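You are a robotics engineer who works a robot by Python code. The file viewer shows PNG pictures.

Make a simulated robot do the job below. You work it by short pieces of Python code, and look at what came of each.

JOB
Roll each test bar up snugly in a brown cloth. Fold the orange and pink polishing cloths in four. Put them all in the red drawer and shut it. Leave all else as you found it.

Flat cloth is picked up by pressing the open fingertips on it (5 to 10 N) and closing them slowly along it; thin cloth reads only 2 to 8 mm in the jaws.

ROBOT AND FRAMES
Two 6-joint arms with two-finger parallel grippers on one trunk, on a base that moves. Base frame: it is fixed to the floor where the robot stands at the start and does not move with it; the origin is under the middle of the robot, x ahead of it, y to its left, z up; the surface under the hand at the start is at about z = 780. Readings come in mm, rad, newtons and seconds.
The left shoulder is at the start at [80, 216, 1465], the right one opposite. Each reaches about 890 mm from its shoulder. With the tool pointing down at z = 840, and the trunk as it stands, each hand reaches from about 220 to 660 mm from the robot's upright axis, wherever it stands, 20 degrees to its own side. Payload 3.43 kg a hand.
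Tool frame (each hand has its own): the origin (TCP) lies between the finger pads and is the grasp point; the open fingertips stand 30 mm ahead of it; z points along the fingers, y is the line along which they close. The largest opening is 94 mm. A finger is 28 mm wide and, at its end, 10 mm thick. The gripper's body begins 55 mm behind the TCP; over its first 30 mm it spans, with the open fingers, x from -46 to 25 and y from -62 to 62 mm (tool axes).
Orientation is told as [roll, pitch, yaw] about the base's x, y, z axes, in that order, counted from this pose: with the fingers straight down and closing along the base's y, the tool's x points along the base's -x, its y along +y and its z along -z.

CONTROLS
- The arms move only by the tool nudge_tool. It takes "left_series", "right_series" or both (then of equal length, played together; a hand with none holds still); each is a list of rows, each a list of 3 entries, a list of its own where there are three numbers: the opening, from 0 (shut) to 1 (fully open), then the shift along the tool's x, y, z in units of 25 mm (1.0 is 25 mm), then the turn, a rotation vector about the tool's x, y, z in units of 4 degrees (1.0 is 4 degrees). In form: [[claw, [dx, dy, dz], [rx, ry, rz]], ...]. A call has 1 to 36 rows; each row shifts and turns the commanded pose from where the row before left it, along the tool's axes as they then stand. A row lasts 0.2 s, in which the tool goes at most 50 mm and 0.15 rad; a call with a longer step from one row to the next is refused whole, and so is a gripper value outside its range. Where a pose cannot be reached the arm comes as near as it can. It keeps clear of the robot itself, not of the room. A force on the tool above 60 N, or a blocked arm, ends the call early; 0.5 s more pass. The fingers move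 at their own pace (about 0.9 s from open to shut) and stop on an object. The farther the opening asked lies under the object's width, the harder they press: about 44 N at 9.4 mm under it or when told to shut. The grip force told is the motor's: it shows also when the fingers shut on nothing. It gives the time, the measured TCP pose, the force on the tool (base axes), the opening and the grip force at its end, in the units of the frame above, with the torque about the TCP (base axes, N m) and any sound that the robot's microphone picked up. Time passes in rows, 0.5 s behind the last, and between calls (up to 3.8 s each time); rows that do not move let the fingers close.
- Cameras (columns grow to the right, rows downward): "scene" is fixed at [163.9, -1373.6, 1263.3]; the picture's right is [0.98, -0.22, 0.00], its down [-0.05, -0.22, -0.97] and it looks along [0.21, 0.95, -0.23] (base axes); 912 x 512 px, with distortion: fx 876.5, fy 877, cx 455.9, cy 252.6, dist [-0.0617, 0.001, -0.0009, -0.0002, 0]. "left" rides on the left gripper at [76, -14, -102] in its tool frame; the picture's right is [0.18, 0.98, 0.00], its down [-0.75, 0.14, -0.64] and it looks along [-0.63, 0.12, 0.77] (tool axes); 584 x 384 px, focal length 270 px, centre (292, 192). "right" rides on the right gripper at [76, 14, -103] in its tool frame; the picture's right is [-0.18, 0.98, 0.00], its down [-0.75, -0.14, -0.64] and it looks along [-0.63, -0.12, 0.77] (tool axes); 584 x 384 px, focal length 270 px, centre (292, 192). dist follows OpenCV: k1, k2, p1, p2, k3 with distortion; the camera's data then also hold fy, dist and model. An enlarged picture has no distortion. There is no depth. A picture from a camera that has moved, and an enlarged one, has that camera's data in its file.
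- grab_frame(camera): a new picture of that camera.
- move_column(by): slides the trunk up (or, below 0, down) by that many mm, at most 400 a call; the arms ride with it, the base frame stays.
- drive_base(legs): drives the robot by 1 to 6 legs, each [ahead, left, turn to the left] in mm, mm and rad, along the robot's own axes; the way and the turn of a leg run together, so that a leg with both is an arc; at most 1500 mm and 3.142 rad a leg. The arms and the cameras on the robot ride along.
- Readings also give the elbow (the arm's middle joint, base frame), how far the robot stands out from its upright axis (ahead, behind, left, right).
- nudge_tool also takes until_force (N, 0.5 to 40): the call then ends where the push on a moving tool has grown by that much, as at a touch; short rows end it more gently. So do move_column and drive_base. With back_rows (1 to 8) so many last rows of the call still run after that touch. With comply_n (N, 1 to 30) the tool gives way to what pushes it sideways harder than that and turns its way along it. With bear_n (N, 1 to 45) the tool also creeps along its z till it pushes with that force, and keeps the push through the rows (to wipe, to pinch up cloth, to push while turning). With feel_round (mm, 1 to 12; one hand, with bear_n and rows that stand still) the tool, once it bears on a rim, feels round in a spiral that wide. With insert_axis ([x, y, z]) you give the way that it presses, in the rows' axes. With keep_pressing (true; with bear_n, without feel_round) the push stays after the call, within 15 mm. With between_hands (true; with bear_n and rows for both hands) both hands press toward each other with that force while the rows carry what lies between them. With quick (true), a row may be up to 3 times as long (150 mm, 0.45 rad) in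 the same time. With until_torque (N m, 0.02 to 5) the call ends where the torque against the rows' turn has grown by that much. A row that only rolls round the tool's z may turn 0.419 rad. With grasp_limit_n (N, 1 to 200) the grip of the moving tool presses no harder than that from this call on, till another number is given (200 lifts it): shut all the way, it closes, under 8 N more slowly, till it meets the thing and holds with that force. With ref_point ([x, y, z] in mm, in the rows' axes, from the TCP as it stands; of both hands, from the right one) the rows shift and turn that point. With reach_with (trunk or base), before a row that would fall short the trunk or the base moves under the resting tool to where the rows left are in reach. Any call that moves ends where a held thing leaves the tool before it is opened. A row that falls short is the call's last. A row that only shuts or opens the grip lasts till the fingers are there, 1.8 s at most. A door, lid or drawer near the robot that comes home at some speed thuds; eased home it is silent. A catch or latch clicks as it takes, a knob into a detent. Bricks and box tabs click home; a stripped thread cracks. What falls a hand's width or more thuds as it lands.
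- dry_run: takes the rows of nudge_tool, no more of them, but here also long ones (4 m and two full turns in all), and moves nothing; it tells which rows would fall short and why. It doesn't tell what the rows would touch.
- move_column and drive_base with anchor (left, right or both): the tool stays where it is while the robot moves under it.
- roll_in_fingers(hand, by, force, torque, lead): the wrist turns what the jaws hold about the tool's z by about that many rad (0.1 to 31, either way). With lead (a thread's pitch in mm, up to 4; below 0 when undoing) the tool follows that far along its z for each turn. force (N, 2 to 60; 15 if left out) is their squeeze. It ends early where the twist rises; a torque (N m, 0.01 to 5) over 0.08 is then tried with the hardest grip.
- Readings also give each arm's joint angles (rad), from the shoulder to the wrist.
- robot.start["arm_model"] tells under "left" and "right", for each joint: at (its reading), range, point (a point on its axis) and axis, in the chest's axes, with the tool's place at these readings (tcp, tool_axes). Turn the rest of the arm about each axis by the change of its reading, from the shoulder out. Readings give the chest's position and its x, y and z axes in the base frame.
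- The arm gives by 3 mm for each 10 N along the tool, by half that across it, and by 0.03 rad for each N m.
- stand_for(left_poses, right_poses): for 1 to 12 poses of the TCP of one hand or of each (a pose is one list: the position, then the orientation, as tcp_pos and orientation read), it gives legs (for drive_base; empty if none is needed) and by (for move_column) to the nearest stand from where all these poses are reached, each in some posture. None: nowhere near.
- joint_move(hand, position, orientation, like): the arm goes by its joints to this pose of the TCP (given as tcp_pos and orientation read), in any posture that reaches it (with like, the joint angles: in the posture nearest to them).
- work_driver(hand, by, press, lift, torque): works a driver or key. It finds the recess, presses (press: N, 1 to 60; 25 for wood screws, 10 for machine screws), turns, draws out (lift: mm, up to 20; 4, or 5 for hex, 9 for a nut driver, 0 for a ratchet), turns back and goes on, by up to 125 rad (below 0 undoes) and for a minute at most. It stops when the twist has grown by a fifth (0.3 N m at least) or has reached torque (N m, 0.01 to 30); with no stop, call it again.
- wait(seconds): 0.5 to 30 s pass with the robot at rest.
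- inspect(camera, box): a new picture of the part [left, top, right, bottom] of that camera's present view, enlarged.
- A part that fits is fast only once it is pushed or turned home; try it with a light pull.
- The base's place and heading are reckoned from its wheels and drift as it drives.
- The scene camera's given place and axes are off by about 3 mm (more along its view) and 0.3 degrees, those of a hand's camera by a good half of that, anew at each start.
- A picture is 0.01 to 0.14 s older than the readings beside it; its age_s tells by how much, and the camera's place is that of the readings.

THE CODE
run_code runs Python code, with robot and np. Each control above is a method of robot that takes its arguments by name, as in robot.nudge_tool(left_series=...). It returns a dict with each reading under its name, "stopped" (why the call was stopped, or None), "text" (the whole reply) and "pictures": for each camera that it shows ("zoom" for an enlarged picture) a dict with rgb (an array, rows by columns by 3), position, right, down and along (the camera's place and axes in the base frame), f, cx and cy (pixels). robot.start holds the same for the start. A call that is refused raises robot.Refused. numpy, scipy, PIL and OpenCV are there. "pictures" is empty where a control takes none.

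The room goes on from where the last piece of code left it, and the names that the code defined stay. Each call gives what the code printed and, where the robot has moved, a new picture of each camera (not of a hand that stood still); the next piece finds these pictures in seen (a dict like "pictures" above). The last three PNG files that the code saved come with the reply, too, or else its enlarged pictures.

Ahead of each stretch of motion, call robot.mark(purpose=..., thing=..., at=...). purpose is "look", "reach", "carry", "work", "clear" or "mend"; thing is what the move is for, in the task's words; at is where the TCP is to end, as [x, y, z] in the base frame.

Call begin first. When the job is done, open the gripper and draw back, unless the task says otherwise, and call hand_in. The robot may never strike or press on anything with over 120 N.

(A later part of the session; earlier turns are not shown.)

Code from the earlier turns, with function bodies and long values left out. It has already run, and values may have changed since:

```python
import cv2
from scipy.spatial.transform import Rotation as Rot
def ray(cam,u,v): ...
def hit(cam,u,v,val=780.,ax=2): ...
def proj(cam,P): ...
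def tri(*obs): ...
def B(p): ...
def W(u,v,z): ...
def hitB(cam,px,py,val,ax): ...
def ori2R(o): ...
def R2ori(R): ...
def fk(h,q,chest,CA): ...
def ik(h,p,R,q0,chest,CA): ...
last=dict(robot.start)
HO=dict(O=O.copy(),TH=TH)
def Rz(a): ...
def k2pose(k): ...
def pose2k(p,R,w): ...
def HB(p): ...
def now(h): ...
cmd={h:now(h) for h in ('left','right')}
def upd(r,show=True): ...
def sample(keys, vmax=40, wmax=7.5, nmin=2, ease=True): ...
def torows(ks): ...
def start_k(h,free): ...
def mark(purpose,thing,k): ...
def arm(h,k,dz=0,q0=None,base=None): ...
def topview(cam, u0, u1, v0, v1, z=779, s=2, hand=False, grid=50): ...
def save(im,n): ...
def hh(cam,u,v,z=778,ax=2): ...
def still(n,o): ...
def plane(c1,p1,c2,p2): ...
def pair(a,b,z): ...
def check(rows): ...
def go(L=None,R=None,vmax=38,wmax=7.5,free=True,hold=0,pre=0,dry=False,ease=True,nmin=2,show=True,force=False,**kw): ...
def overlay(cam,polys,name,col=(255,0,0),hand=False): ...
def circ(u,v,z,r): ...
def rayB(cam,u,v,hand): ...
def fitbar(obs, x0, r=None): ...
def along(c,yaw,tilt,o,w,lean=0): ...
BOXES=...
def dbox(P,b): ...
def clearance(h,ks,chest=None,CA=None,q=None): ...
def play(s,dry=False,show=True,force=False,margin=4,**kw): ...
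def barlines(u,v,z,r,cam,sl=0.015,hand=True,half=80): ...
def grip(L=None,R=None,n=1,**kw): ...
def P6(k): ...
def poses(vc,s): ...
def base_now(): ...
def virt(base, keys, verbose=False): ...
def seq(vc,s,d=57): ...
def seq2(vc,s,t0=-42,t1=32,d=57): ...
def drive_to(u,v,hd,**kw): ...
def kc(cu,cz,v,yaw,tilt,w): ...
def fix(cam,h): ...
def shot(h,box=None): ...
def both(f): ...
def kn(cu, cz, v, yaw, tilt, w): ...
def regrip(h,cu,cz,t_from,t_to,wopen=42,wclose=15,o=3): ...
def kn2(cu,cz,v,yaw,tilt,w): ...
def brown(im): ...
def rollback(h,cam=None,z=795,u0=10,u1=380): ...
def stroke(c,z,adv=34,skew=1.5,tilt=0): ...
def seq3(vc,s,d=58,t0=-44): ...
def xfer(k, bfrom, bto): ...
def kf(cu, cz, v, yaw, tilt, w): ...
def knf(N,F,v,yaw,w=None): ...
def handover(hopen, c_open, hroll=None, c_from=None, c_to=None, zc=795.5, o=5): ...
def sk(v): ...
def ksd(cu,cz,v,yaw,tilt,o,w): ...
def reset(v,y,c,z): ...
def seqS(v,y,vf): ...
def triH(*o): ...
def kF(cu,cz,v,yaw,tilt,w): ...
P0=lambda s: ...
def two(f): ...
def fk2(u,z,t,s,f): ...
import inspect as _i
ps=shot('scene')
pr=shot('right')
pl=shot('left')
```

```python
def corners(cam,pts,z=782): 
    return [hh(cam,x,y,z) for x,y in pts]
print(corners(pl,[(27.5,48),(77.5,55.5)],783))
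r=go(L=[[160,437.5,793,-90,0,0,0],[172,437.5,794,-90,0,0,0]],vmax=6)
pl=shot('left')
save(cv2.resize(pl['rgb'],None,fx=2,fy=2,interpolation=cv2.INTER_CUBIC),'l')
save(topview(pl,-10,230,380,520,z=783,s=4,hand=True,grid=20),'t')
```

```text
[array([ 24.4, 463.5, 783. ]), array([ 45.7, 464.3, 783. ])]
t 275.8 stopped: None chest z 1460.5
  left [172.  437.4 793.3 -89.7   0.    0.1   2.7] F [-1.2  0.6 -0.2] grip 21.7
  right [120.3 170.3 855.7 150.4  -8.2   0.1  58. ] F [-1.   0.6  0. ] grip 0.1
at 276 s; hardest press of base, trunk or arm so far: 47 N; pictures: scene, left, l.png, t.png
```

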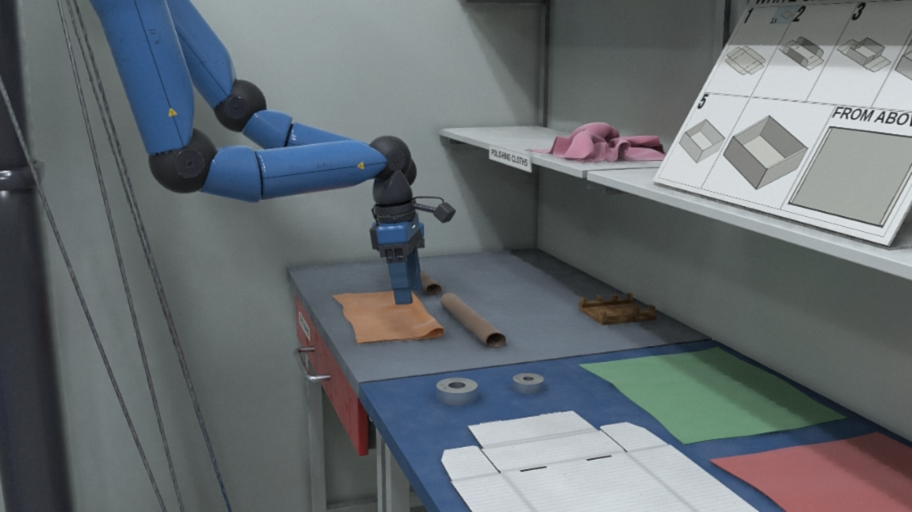

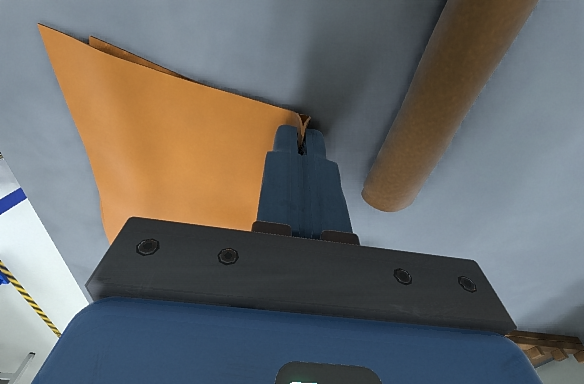

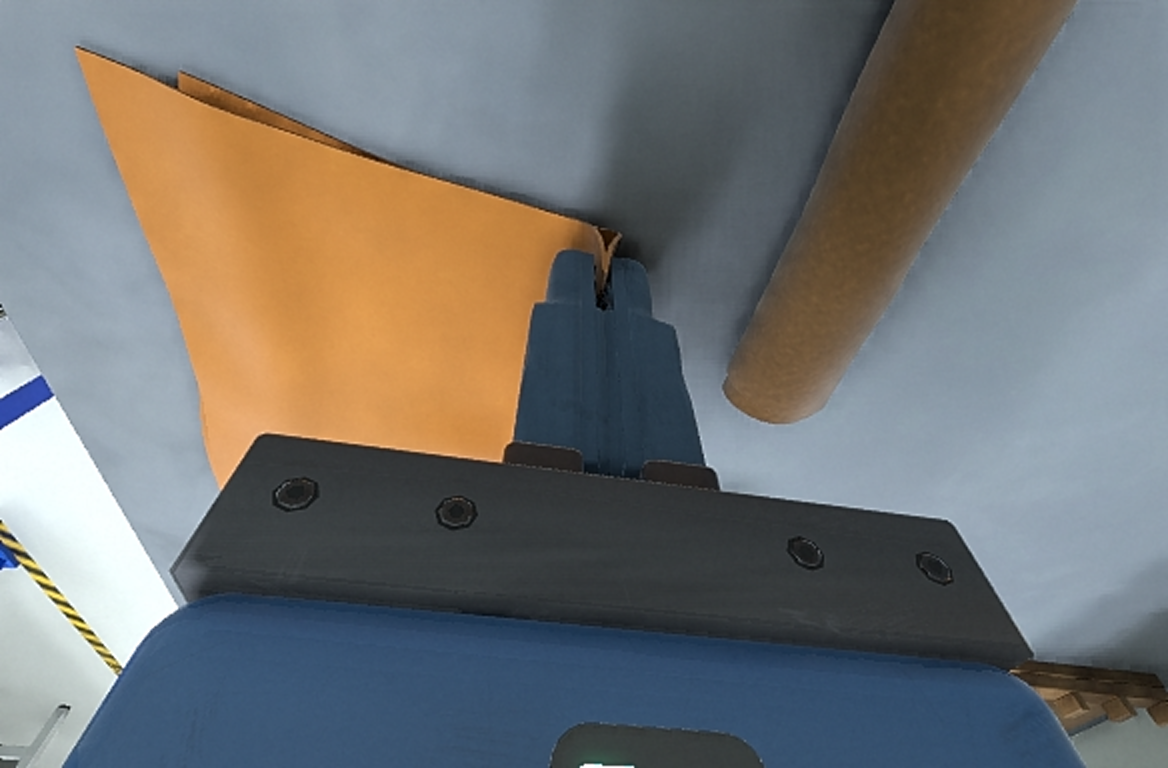

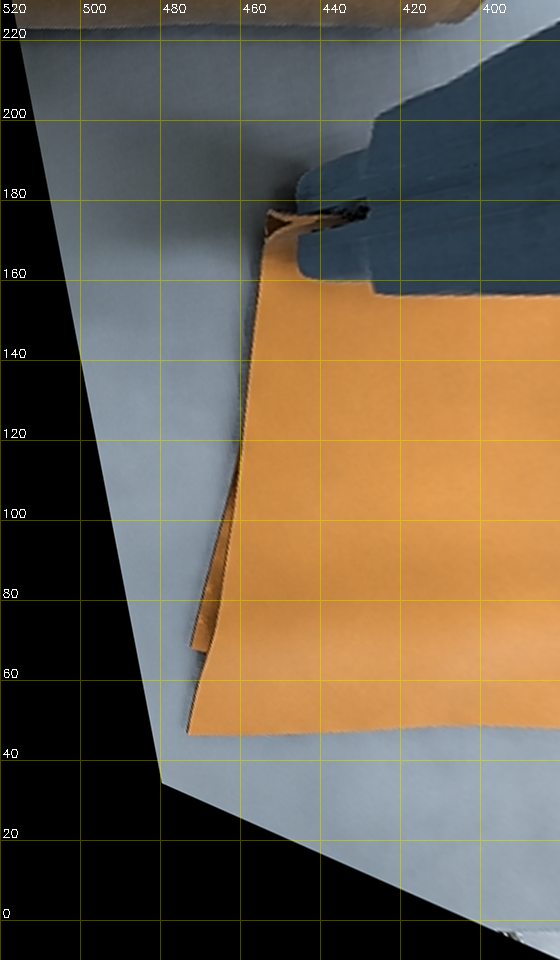

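```python
r=grip(L=22)
pl=shot('left')
save(cv2.resize(pl['rgb'],None,fx=2,fy=2,interpolation=cv2.INTER_CUBIC),'l')
```

```text
t 276.6 stopped: None chest z 1460.5
  left [172.2 437.3 792.9 -89.7   0.    0.1  21.7] F [-0.9  0.3 -0.5] grip 0.0
  right [120.4 170.3 855.6 150.4  -8.2   0.1  58. ] F [-1.   0.5 -0.1] grip 0.2
  > left_mean force: [-0.93, 0.32, -0.39]
  > right_mean force: [-1.12, 0.45, -0.05]
at 277 s; hardest press of base, trunk or arm so far: 47 N; pictures: scene, left, l.png
```

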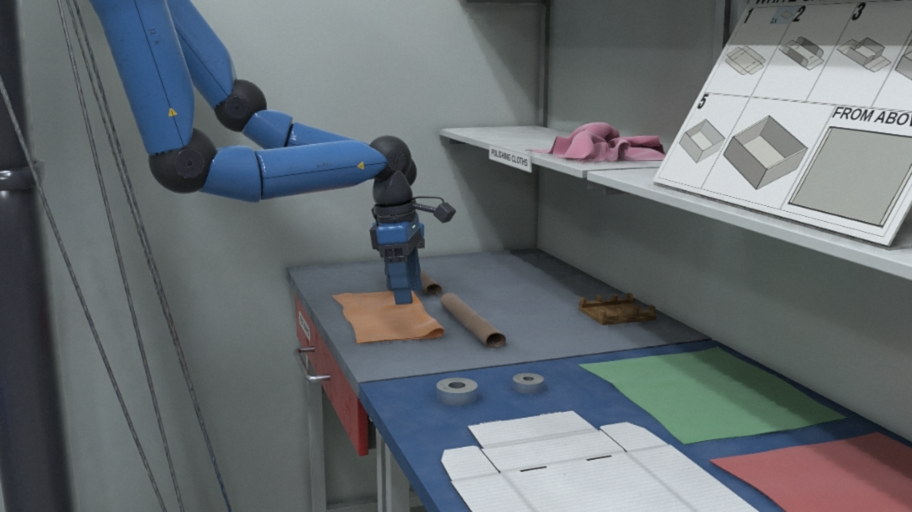

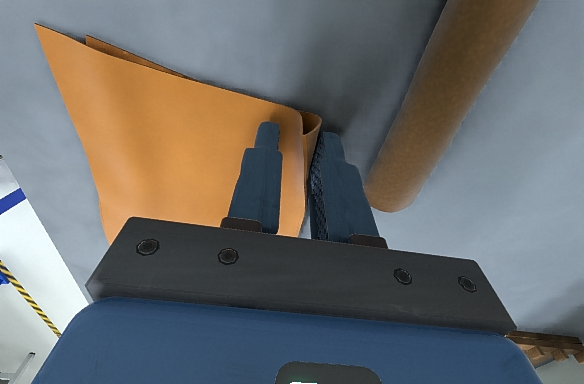

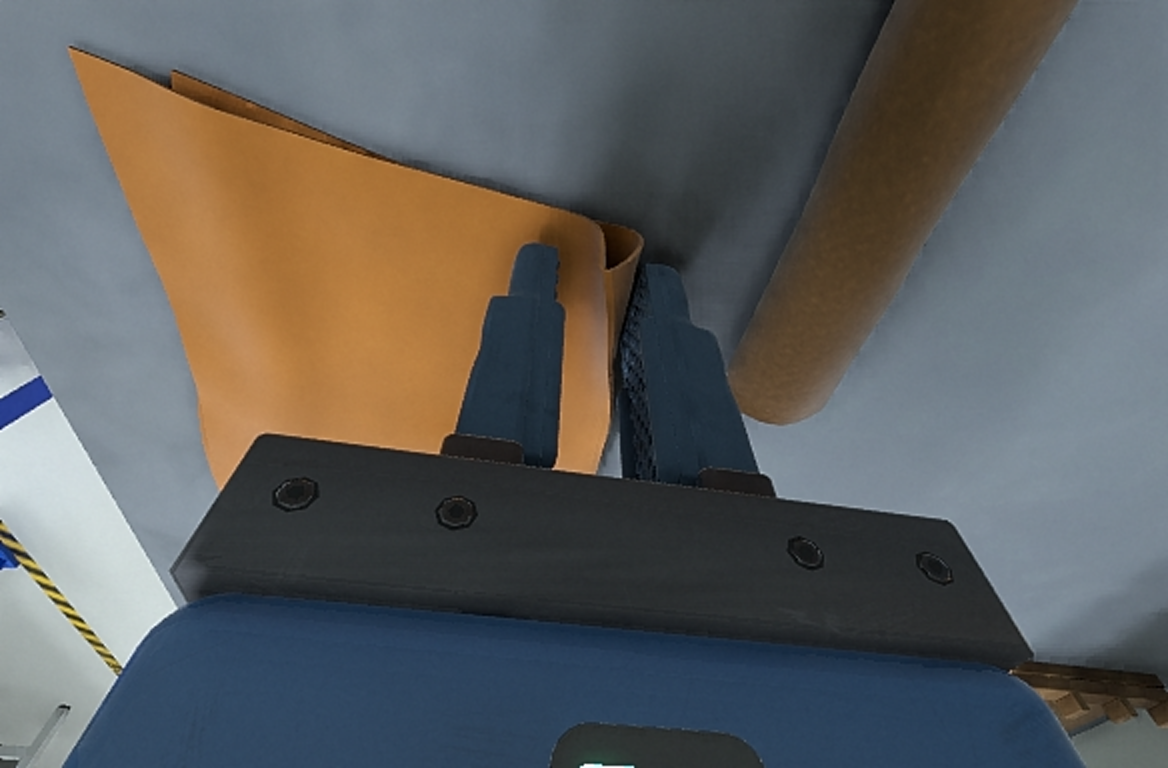

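```python
def kN(cu,cz,v,yaw,tilt,w):
    t=np.radians(tilt); return [cu+w/2*np.cos(t),v,cz-w/2*np.sin(t),yaw,tilt,0,w]
ks=[kN(162,792,437,-90,-22,22),kN(170,791,437,-90,-33,22),kN(187,791,437,-90,-35,22)]
go(L=ks,vmax=[12,10,7],dry=True)
mark('mend','orange polishing cloth',ks[-1])
r=go(L=ks,vmax=[12,10,7])
pl=shot('left')
save(cv2.resize(pl['rgb'],None,fx=2,fy=2,interpolation=cv2.INTER_CUBIC),'l')
save(topview(pl,-10,230,380,520,z=783,s=4,hand=True,grid=20),'t')
```

```text
left clearance [(51.4, ('body', 'bench'), 8), (90.0, ('wrist', 'bench'), 8), (100.3, ('cam', 'bench'), 8)] ikerr 0.0 q_end [-0.29, 0.14, 0.0, 1.17, -0.24, -0.73, -1.15]
rows 9 reach ok
t 278.7 stopped: None chest z 1460.5
  left [195.6 436.7 796.7 -90.4 -34.7  -0.3  21.7] F [-0.4  1.3 -0.5] grip 0.1
  right [120.3 170.3 855.6 150.4  -8.2   0.1  58. ] F [-0.9  0.5  0.6] grip 0.0
at 279 s; hardest press of base, trunk or arm so far: 47 N; pictures: scene, left, l.png, t.png
```

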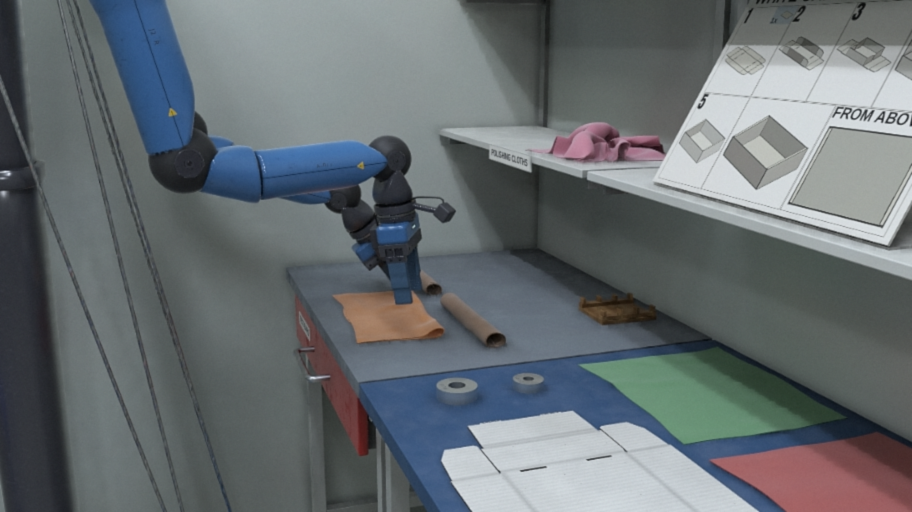

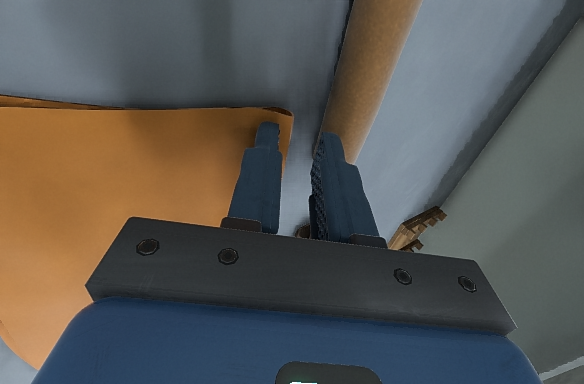

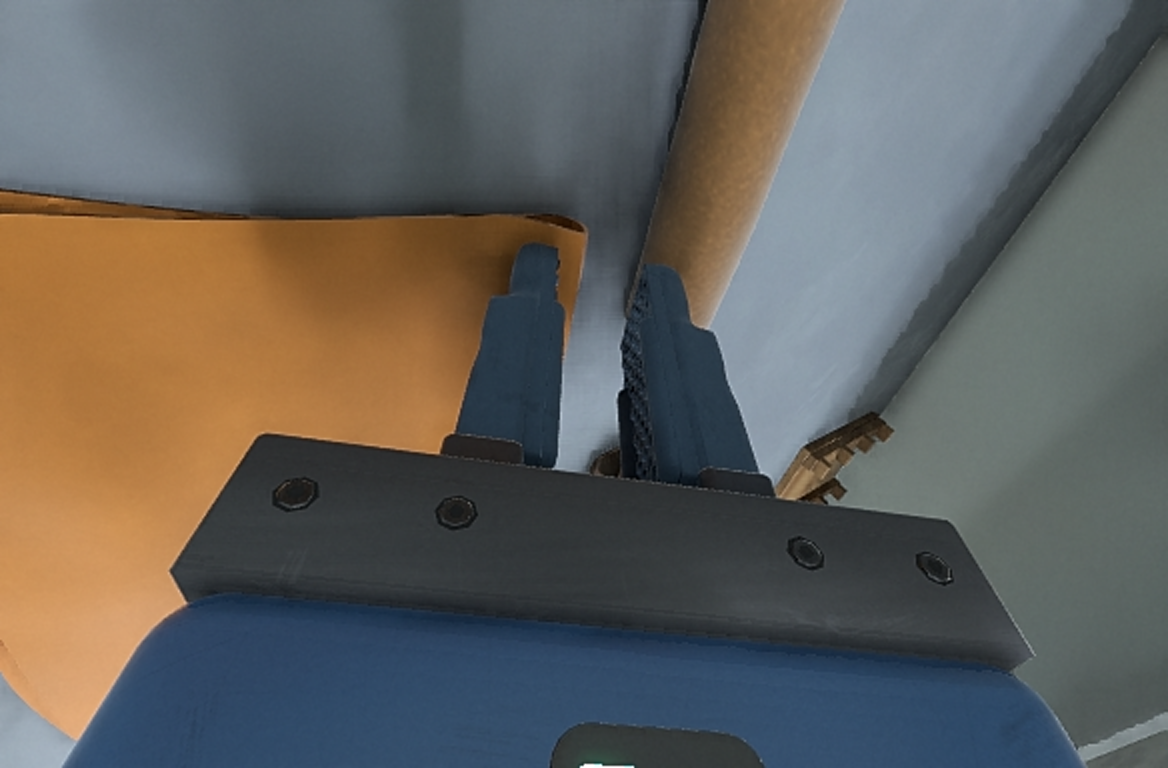

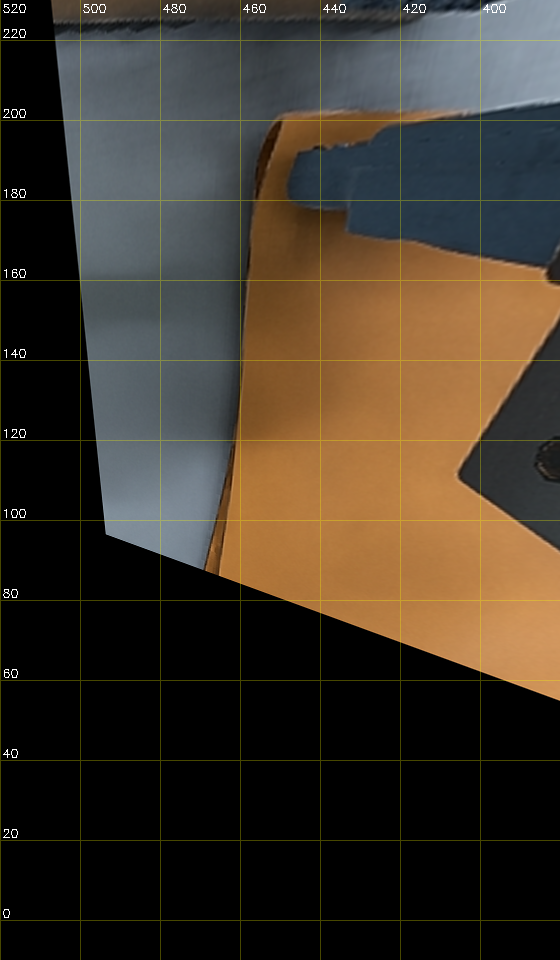

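```python
z=shot('scene',[315,275,465,360])
save(z['rgb'],'z')
save(topview(z,0,260,130,520,z=781,s=3,grid=20),'t')
pr=shot('right'); save(topview(pr,0,260,130,520,z=783,s=3,hand=True,grid=20),'t2')
```

```text
at 279 s; hardest press of base, trunk or arm so far: 47 N; pictures: z.png, t.png, t2.png
```

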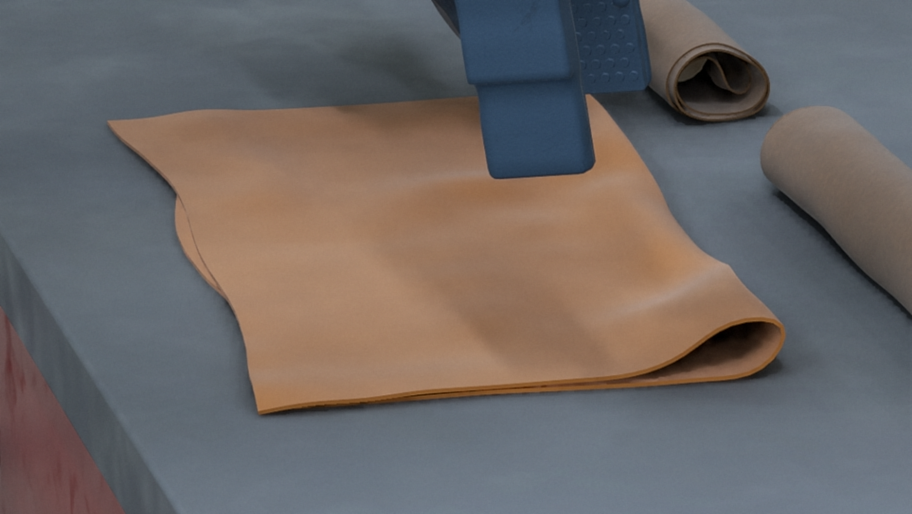

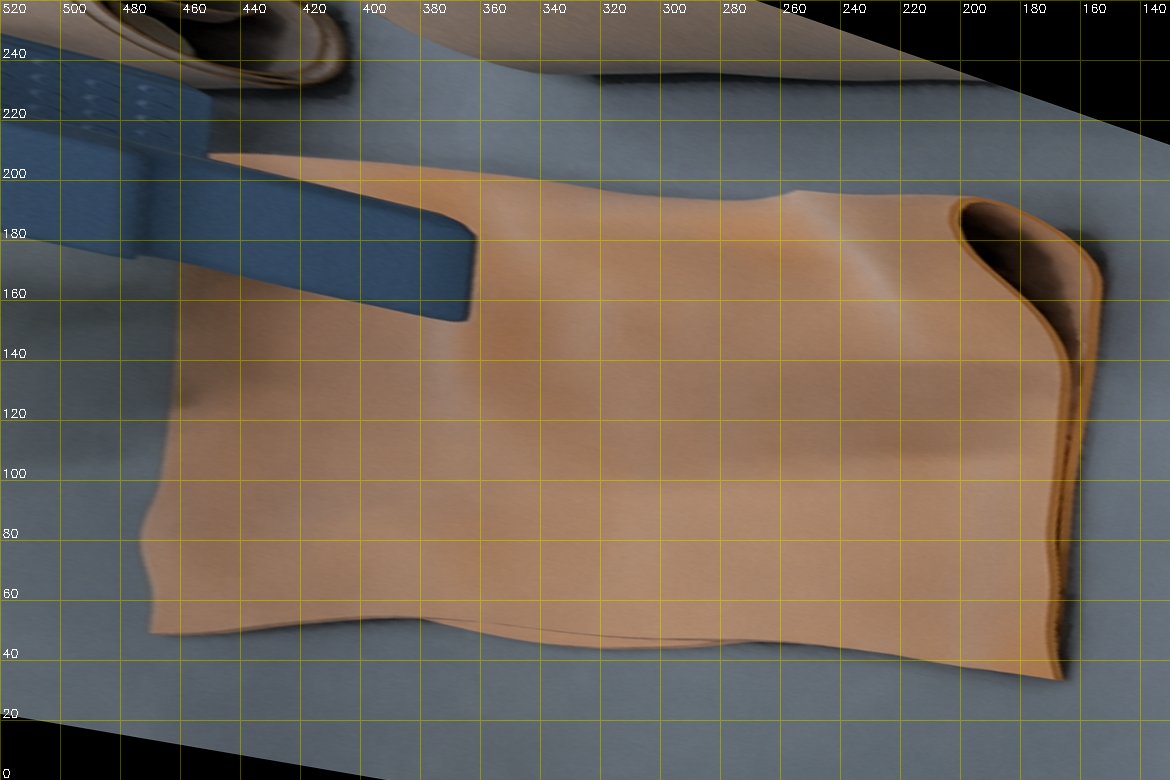

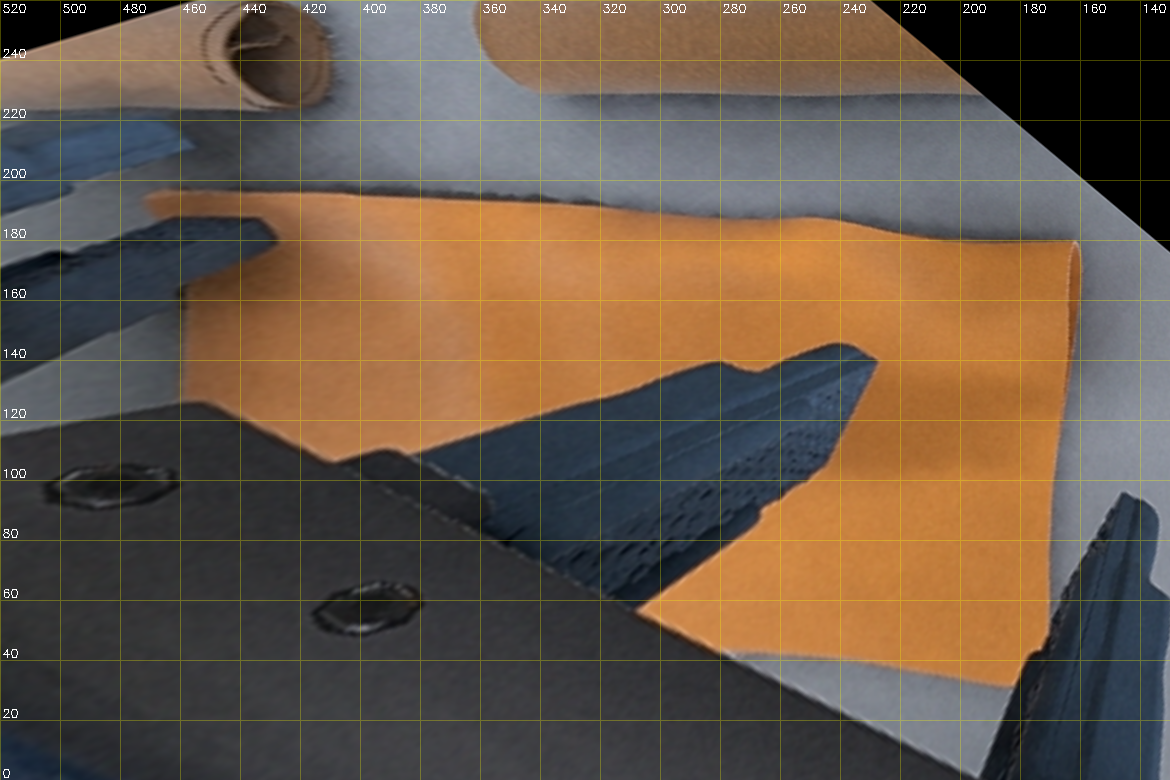

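```python
vm=lambda u:320-0.068*(u-40)
KL=[62,vm(62),797,-3.5,-12,0,52]; KR=[166,vm(166),800,176.5,0,0,52]
Lk=[[192,437,815,-88,-33,0,24],[130,400,838,-50,-20,0,42],[66,335,825,-10,-13,0,52],KL]
Rk=[[122,174,856,151,-8,0,56],[140,215,852,162,-4,0,54],[163,295,828,174,0,0,52],KR]
s=go(L=Lk,R=Rk,vmax=[20,38,38,22],dry=True)
```

```text
left clearance [(60.5, ('body', 'bench'), 0), (98.9, ('wrist', 'bench'), 0), (108.9, ('cam', 'bench'), 0)] ikerr 0.0 q_end [-0.62, 0.13, 0.0, 1.3, -0.13, -1.27, 0.58]
right clearance [(105.0, ('body', 'bench'), 15), (117.7, ('cam', 'label'), 12), (118.0, ('wrist', 'bench'), 15)] ikerr 0.0 q_end [-0.39, 0.56, 0.0, 0.67, -0.0, -1.24, -2.69]
rows 16 reach ok
at 279 s; hardest press of base, trunk or arm so far: 47 N; pictures: scene
```

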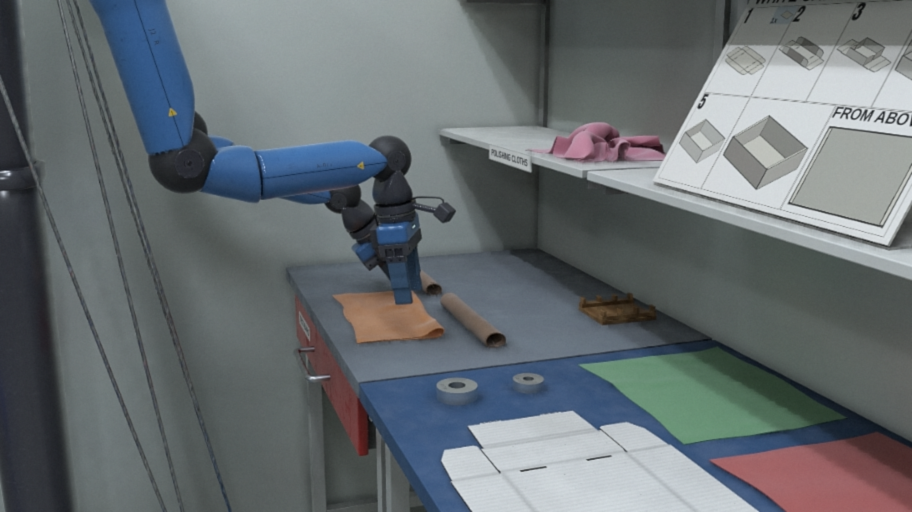

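```python
def pair(C,ang,tilt,w,K0):
    # rigid move of the two-hand hold K0={'left':k,'right':k}: middle of the tips to C, turned by ang about z, then tilted about v
    Rb=Rz(HO['TH']); c0=(np.array(K0['left'][:3])+np.array(K0['right'][:3]))/2
    dR=Rb@Rot.from_euler('y',tilt,degrees=True).as_matrix()@Rz(np.radians(ang))@Rb.T
    out={}
    for h in K0:
        p,R=k2pose(K0[h]); k=pose2k(HO['O']+Rb@np.array(C,float)+dR@(p-(HO['O']+Rb@c0)),dR@R,w)
        k[3]+=360*round((K0[h][3]+ang-k[3])/360); out[h]=k
    return out
def pairs(lst,K0):
    P=[pair(*a,K0) for a in lst]; return dict(L=[p['left'] for p in P],R=[p['right'] for p in P])
K0={'left':[62,vm(62),786,-3.5,-12,0,0],'right':[166,vm(166),784,176.5,0,0,0]}
for vc in (540,110):
    lst=[((114,315,785),0,0,0),((114,315,930),-10,0,0),((125,(315+vc)/2,945),-50,0,0),((135,vc,925),-86.5,-5,0),((95,vc,870),-86.5,-20,0),((40,vc,815),-86.5,-36,0),((-7,vc,788),-86.5,-44,0)]
    P=pairs(lst,K0); print(np.round(P['L'][-1],1),np.round(P['R'][-1],1))
    go(L=Lk+P['L'],R=Rk+P['R'],vmax=48,wmax=8,dry=True)
    print(virt(base_now(),{'left':Lk+P['L'],'right':Rk+P['R']}))
```

```text
[  -7.4  592.1  789.  -101.5  -43.5  -16.6    0. ] [ -6.6 487.9 787.   90.  -44.    0.    0. ]
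left clearance [(17.6, ('cam', 'wallL'), 34), (56.5, ('fore', 'wallL'), 34), (59.5, ('wrist', 'wallL'), 34)] ikerr 0.0 q_end [0.6, -0.4, 0.0, 1.56, 0.89, -0.81, -2.78]
right clearance [(85.7, ('body', 'bench'), 39), (88.9, ('cam', 'label'), 19), (88.9, ('cam', 'shelf'), 19)] ikerr 0.0 q_end [-1.21, 0.24, 0.0, 0.92, -0.86, -1.04, 0.06]
DRY: left hand would fall short: row 19 (row 19: the arm would meet the other arm; short by 40.0 mm and 0.035 rad; another posture of the arm reaches the last pose; with reach_with the robot looks for a place from which the rows are in reach)
rows 42 NOT OK
['left hand would fall short: row 6, 11 (row 6: the arm would meet the other arm; short by 100.0 mm and 0.122 rad', "right hand would fall short: row 10, 11 (row 10: the arm would meet the robot's body; short by 24.0 mm and 0.087 rad"]
[  -7.4  162.1  789.  -101.5  -43.5  -16.6    0. ] [ -6.6  57.9 787.   90.  -44.    0.    0. ]
left clearance [(68.7, ('body', 'bench'), 0), (99.2, ('cam', 'bench'), 40), (99.7, ('wrist', 'bench'), 40)] ikerr 0.0 q_end [-1.18, 0.13, 0.0, 1.06, -0.87, -0.82, 0.02]
right clearance [(85.7, ('body', 'bench'), 39), (88.9, ('cam', 'label'), 19), (88.9, ('cam', 'shelf'), 19)] ikerr 0.0 q_end [0.39, -0.45, 0.0, 1.61, 0.59, -0.5, -2.39]
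DRY: left hand would fall short: row 19 (row 19: the arm would meet the other arm; short by 39.0 mm and 0.035 rad; the last pose is in reach with the trunk moved by -250.0 mm; with reach_with the robot looks for a place from which the rows are in reach)
rows 42 NOT OK
['left hand would fall short: row 6, 10, 11 (row 6: the arm would meet the other arm; short by 100.0 mm and 0.122 rad', "right hand would fall short: row 11 (row 11: the arm would meet the robot's body; short by 11.0 mm and 0.035 rad"]
at 279 s; hardest press of base, trunk or arm so far: 47 N; pictures: scene
```

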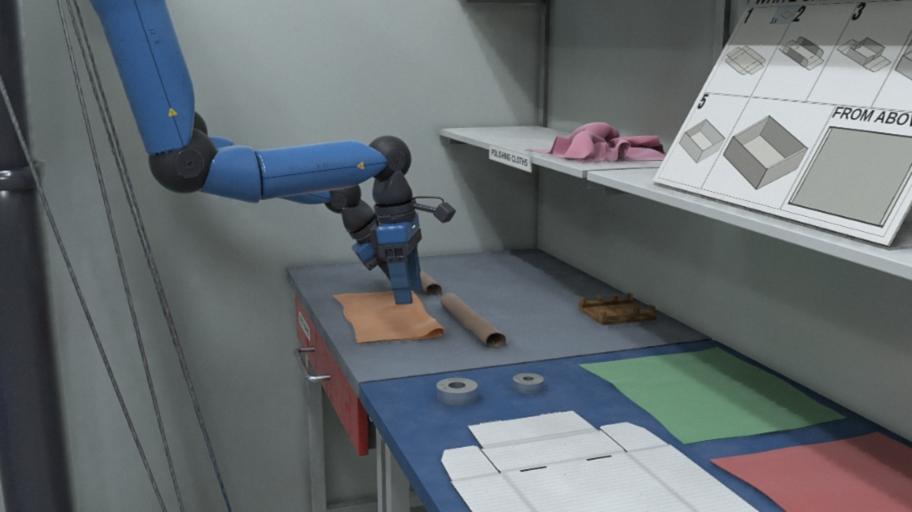

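```python
def dense(P,K0,step=None):
    keys={'left':[np.array(k,float) for k in P['L']],'right':[np.array(k,float) for k in P['R']]}
    return sample(keys,48,8,2,False)
def tryp(lst,K0,pre,base=None):
    P=pairs(lst,K0); s=dense(P,K0); n=len(s['left'])
    ks={'left':list(pre[0])+list(s['left']),'right':list(pre[1])+list(s['right'])}
    if len(ks['left'])>36:
        idx=np.unique(np.round(np.linspace(0,n-1,36-len(pre[0]))).astype(int)); ks={'left':list(pre[0])+list(s['left'][idx]),'right':list(pre[1])+list(s['right'][idx])}
    return len(ks['left']),virt(base_now() if base is None else base,ks)
for a1,dv in ((-25,40),(-35,50),(-25,80),(-45,60)):
  for vc,tl in ((540,-28),(540,-20)):
    lst=[((114,315,785),0,0,0),((114,315+dv*0.3,835),a1*0.3,0,0),((114,315+dv,925),a1,0,0),((125,(315+dv+vc)/2,948),-68,0,0),((135,vc,925),-86.5,-3,0),((95,vc,870),-86.5,tl*0.4,0),((45,vc,818),-86.5,tl*0.8,0),((3,vc,789),-86.5,tl,0)]
    print(a1,dv,vc,tl,tryp(lst,K0,(Lk,Rk)))
```

```text
-25 40 540 -28 (24, ["right hand would fall short: row 24 (row 24: the arm would meet the robot's body; short by 35.0 mm and 0.052 rad"])
-25 40 540 -20 (24, ["right hand would fall short: row 24 (row 24: the arm would meet the robot's body; short by 10.0 mm and 0.017 rad"])
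-35 50 540 -28 (23, ["right hand would fall short: row 23 (row 23: the arm would meet the robot's body; short by 35.0 mm and 0.052 rad"])
-35 50 540 -20 (23, ["right hand would fall short: row 23 (row 23: the arm would meet the robot's body; short by 10.0 mm and 0.017 rad"])
-25 80 540 -28 (24, ["right hand would fall short: row 24 (row 24: the arm would meet the robot's body; short by 36.0 mm and 0.07 rad"])
-25 80 540 -20 (24, ["right hand would fall short: row 24 (row 24: the arm would meet the robot's body; short by 10.0 mm and 0.017 rad"])
-45 60 540 -28 (23, ["right hand would fall short: row 23 (row 23: the arm would meet the robot's body; short by 35.0 mm and 0.052 rad"])
-45 60 540 -20 (23, ["right hand would fall short: row 23 (row 23: the arm would meet the robot's body; short by 10.0 mm and 0.017 rad"])
at 279 s; hardest press of base, trunk or arm so far: 47 N; pictures: scene
```

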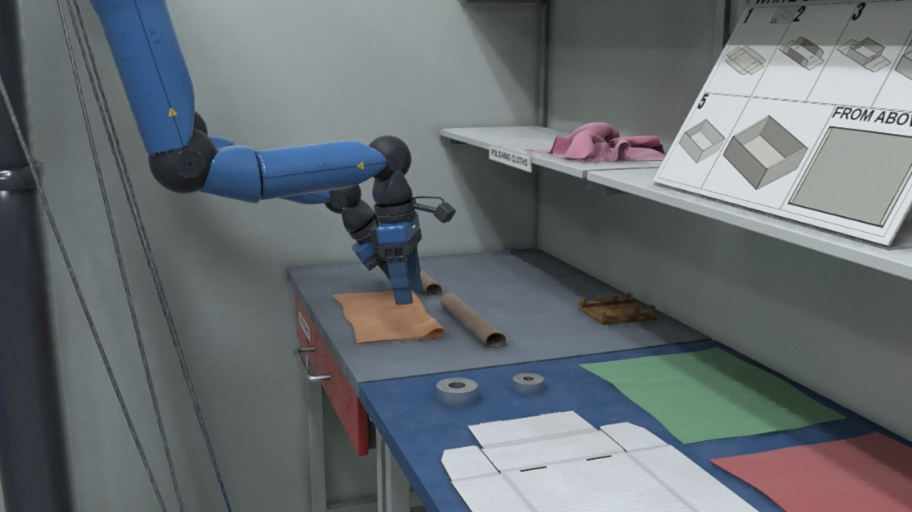

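```python
for base in ([-388,200,1460,0],[-420,200,1460,0],[-450,200,1460,0],[-420,170,1500,0],[-450,170,1500,0]):
    vc=110; tl=-35
    lst=[((135+base[0]+388,base[1]+10,945),-86.5,0,0),((135,vc,925),-86.5,-3,0),((95,vc,870),-86.5,tl*0.4,0),((45,vc,818),-86.5,tl*0.8,0),((0,vc,789),-86.5,tl,0),((-25,vc,785),-86.5,tl,30)]
    P0=pairs([((114,315,785),0,0,0),((114,330,835),-8,0,0),((114,355,925),-25,0,0),((125,345,945),-68,0,0)],K0)
    b0=base_now()
    pre=([xfer(np.array(k,float),b0,base) for k in Lk+P0['L']],[xfer(np.array(k,float),b0,base) for k in Rk+P0['R']])
    print(base,tryp(lst,K0,pre,base))
    sh={'left':[[60,280,950,-90,-35,0,60],[280,245,1130,-90,-45,0,60],kF(400,1080,245,-90,-45,66),kF(352,1080,245,-90,-45,66)],'right':[[60,100,950,90,-35,0,60],[280,102,1130,90,-45,0,60],kF(400,1080,102,90,-45,66),kF(352,1080,102,90,-45,66)]}
    print('   shelf',virt(base,sh))
```

```text
[-388, 200, 1460, 0] (20, ['every row is in reach'])
   shelf ['every row is in reach']
[-420, 200, 1460, 0] (20, ['every row is in reach'])
   shelf ['every row is in reach']
[-450, 200, 1460, 0] (21, ['every row is in reach'])
   shelf ['every row is in reach']
[-420, 170, 1500, 0] (19, ['every row is in reach'])
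   shelf ['every row is in reach']
[-450, 170, 1500, 0] (20, ['every row is in reach'])
   shelf ['every row is in reach']
at 279 s; hardest press of base, trunk or arm so far: 47 N; pictures: scene
```

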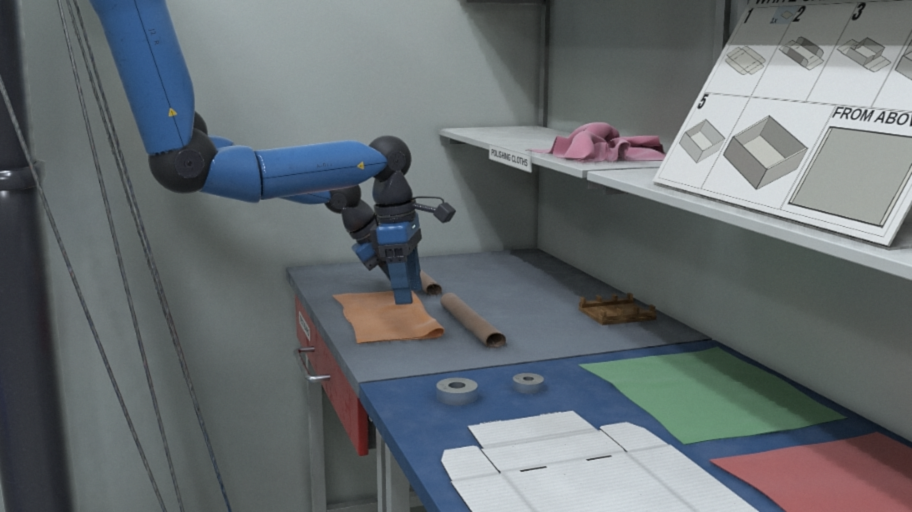

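```python
mark('reach','orange polishing cloth',KL)
r=go(L=Lk,R=Rk,vmax=[20,38,38,22])
pl=shot('left'); pr=shot('right')
save(topview(pl,0,260,130,520,z=783,s=3,hand=True,grid=20),'t');save(topview(pr,0,260,130,520,z=783,s=3,hand=True,grid=20),'t2')
```

```text
t 282.4 stopped: None chest z 1460.5
  left [ 62.2 318.8 797.   -3.3 -12.1   0.1  50.9] F [ 1.5  0.9 -0.1] grip 0.1
  right [166.2 311.3 799.8 176.5   0.   -0.2  52. ] F [-0.9  0.1  1.3] grip 0.1
at 282 s; hardest press of base, trunk or arm so far: 47 N; pictures: scene, right, left, t.png, t2.png
```

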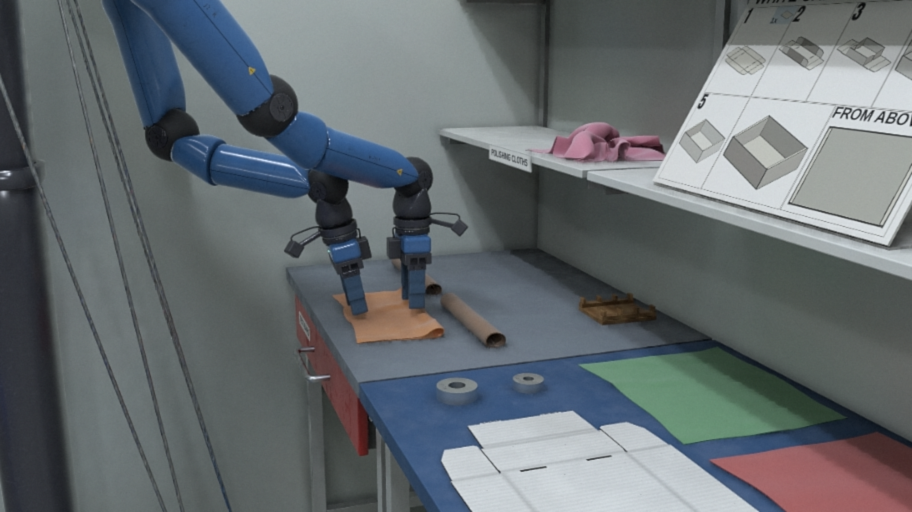

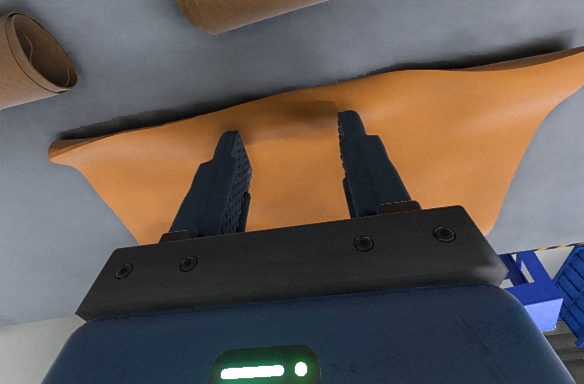

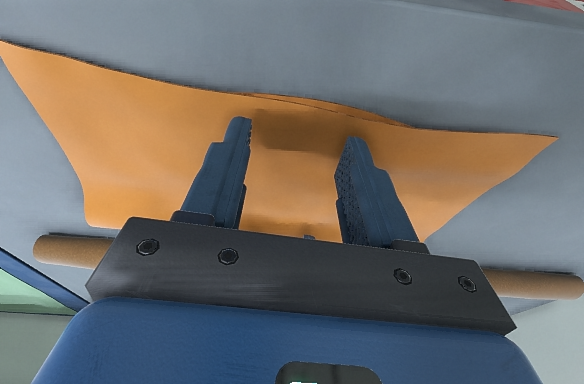

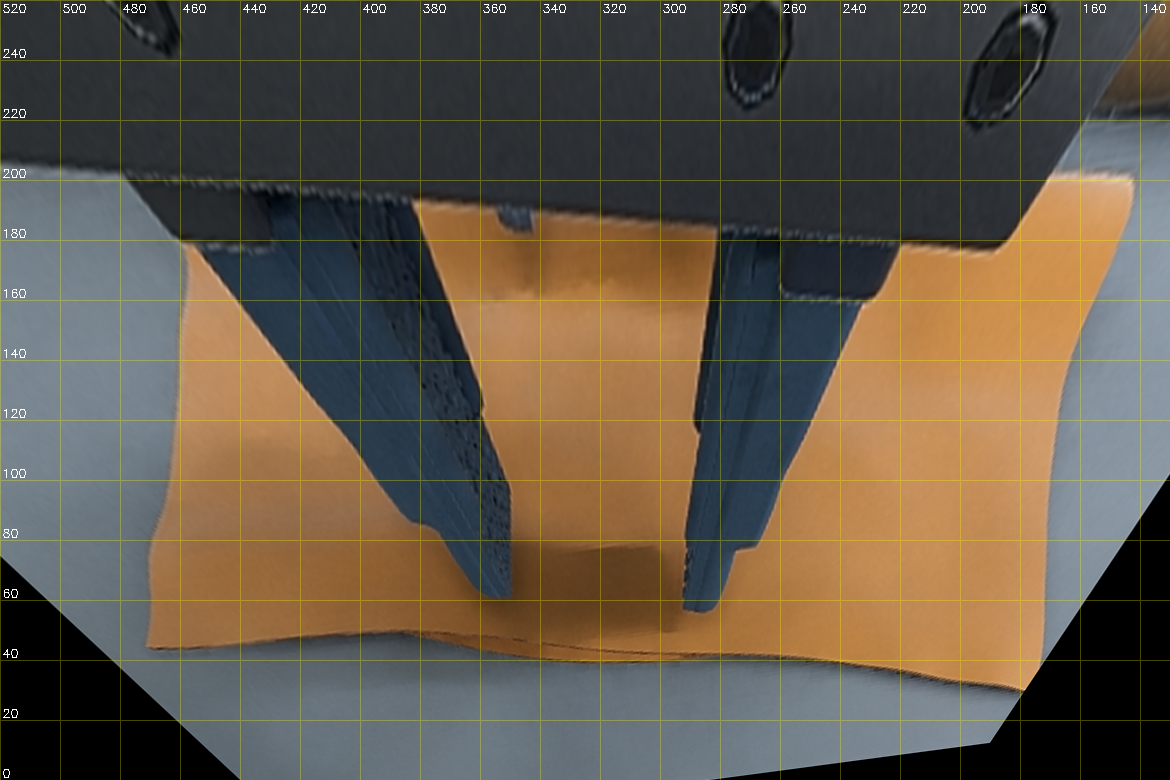

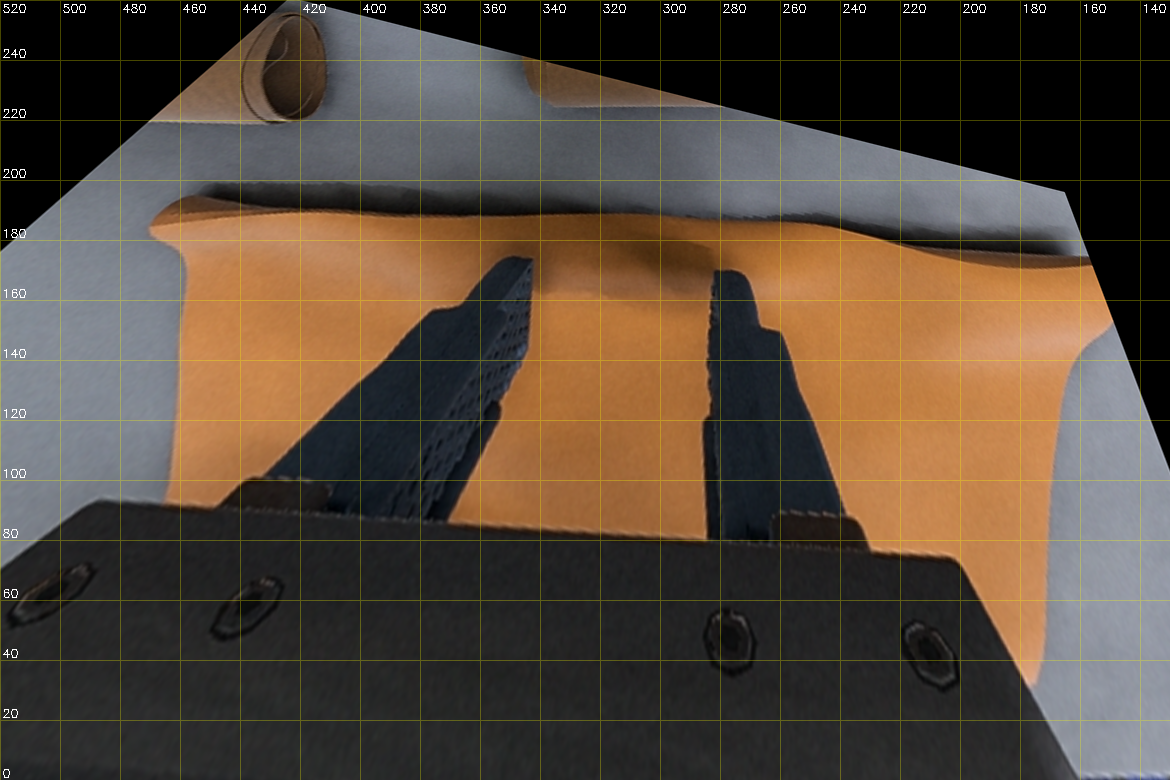

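```python
r=go(L=[[60,320,787,-3.5,-12,0,52]],R=[[166,311.5,785,176.5,0,0,52]],vmax=8,ease=False,show=False)
mark('work','orange polishing cloth',[60,320,785,-3.5,-12,0,30])
def rows_w(ws): return [[float(w/94),[0,0,0],[0,0,0]] for w in ws]
ws=[52,52,52,52,48,44,40,36,32]
r=upd(robot.nudge_tool(left_series=rows_w(ws),right_series=rows_w(ws),bear_n=7))
for h in cmd: cmd[h][:6]=now(h)[:6]; cmd[h][6]=32
zl=shot('left',[200,50,420,190]); zr=shot('right',[180,50,400,190]); save(zl['rgb'],'zl'); save(zr['rgb'],'zr')
z=shot('scene',[315,275,465,360]); save(z['rgb'],'z')
```

```text
t 300.3 stopped: None chest z 1460.5
  left [ 61.1 319.3 785.6  -3.5 -12.2  -0.2  32.4] F [-1.   0.9  6.8] grip 0.3
  right [166.3 311.9 782.7 176.6  -0.2   0.2  32.2] F [ 0.2 -1.3  7.1] grip 1.4
  > left_mean force: [-1.34, 1.42, 6.86]
  > right_mean force: [-0.73, 0.07, 6.82]
at 300 s; hardest press of base, trunk or arm so far: 47 N; pictures: scene, right, left, zl.png, zr.png, z.png
```

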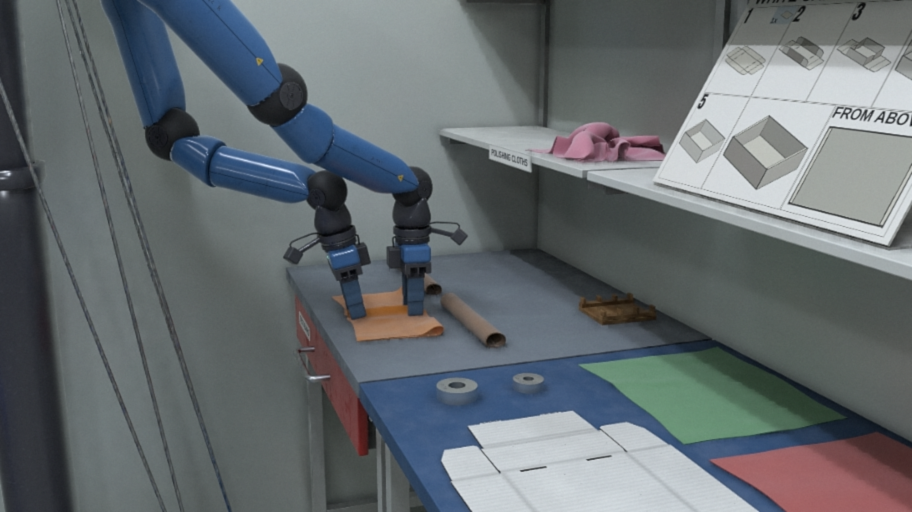

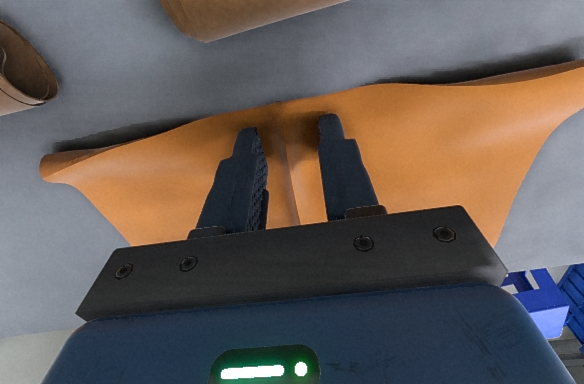

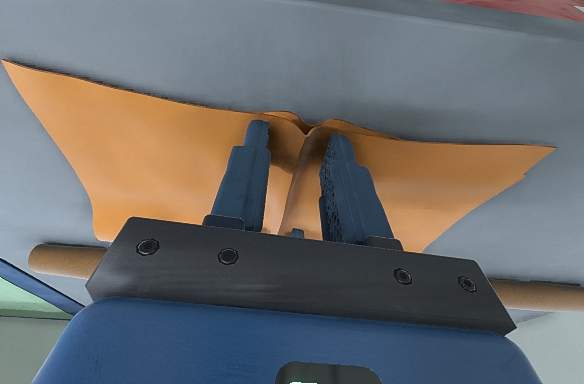

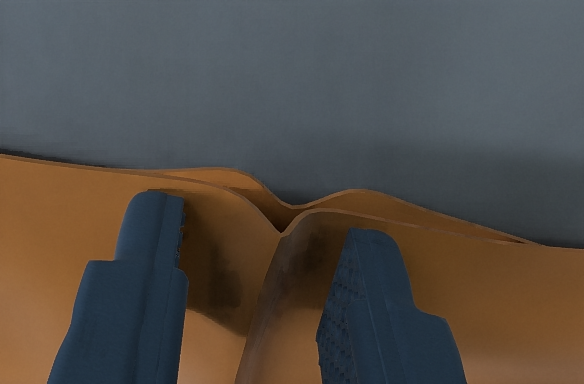

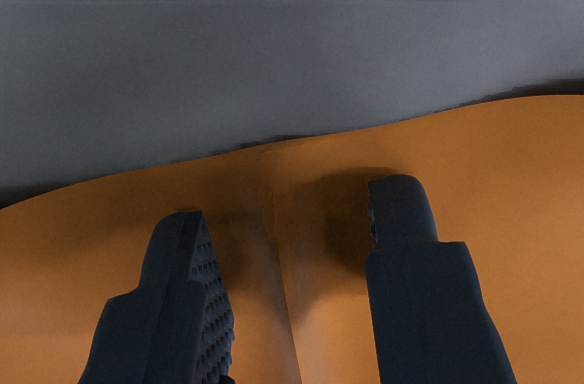

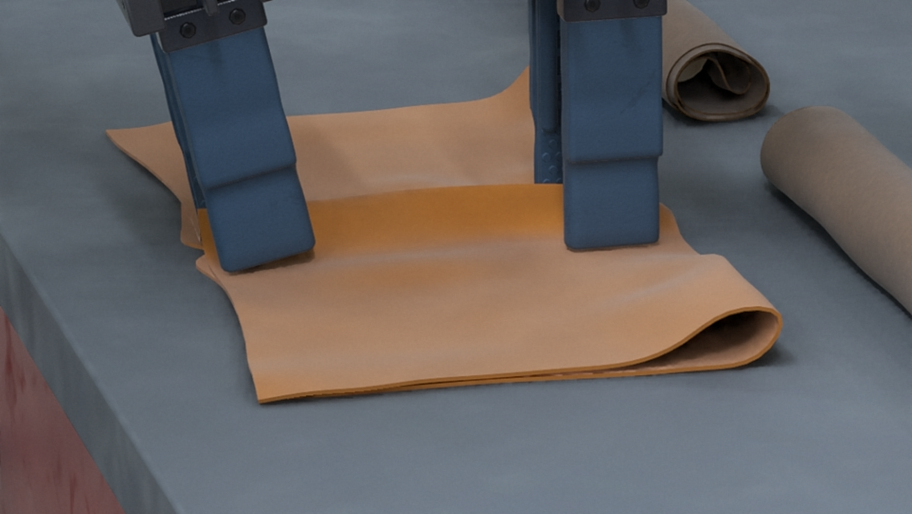

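```python
r=upd(robot.nudge_tool(left_series=rows_w([0]),right_series=rows_w([0]),bear_n=6))
for h in cmd: cmd[h][:6]=now(h)[:6]; cmd[h][6]=0
zl=shot('left',[200,50,420,190]); zr=shot('right',[180,50,400,190]); save(zl['rgb'],'zl'); save(zr['rgb'],'zr')
z=shot('scene',[315,275,465,360]); save(z['rgb'],'z')
```

```text
t 302.7 stopped: None chest z 1460.5
  left [ 61.4 319.5 785.5  -3.5 -12.2  -0.3   2.5] F [-2.1  0.7  6.5] grip 22.5
  right [166.6 312.6 782.6 176.5  -0.4   0.4   3. ] F [-0.7  1.8  6.8] grip 23.5
at 303 s; hardest press of base, trunk or arm so far: 47 N; pictures: scene, right, left, zl.png, zr.png, z.png
```

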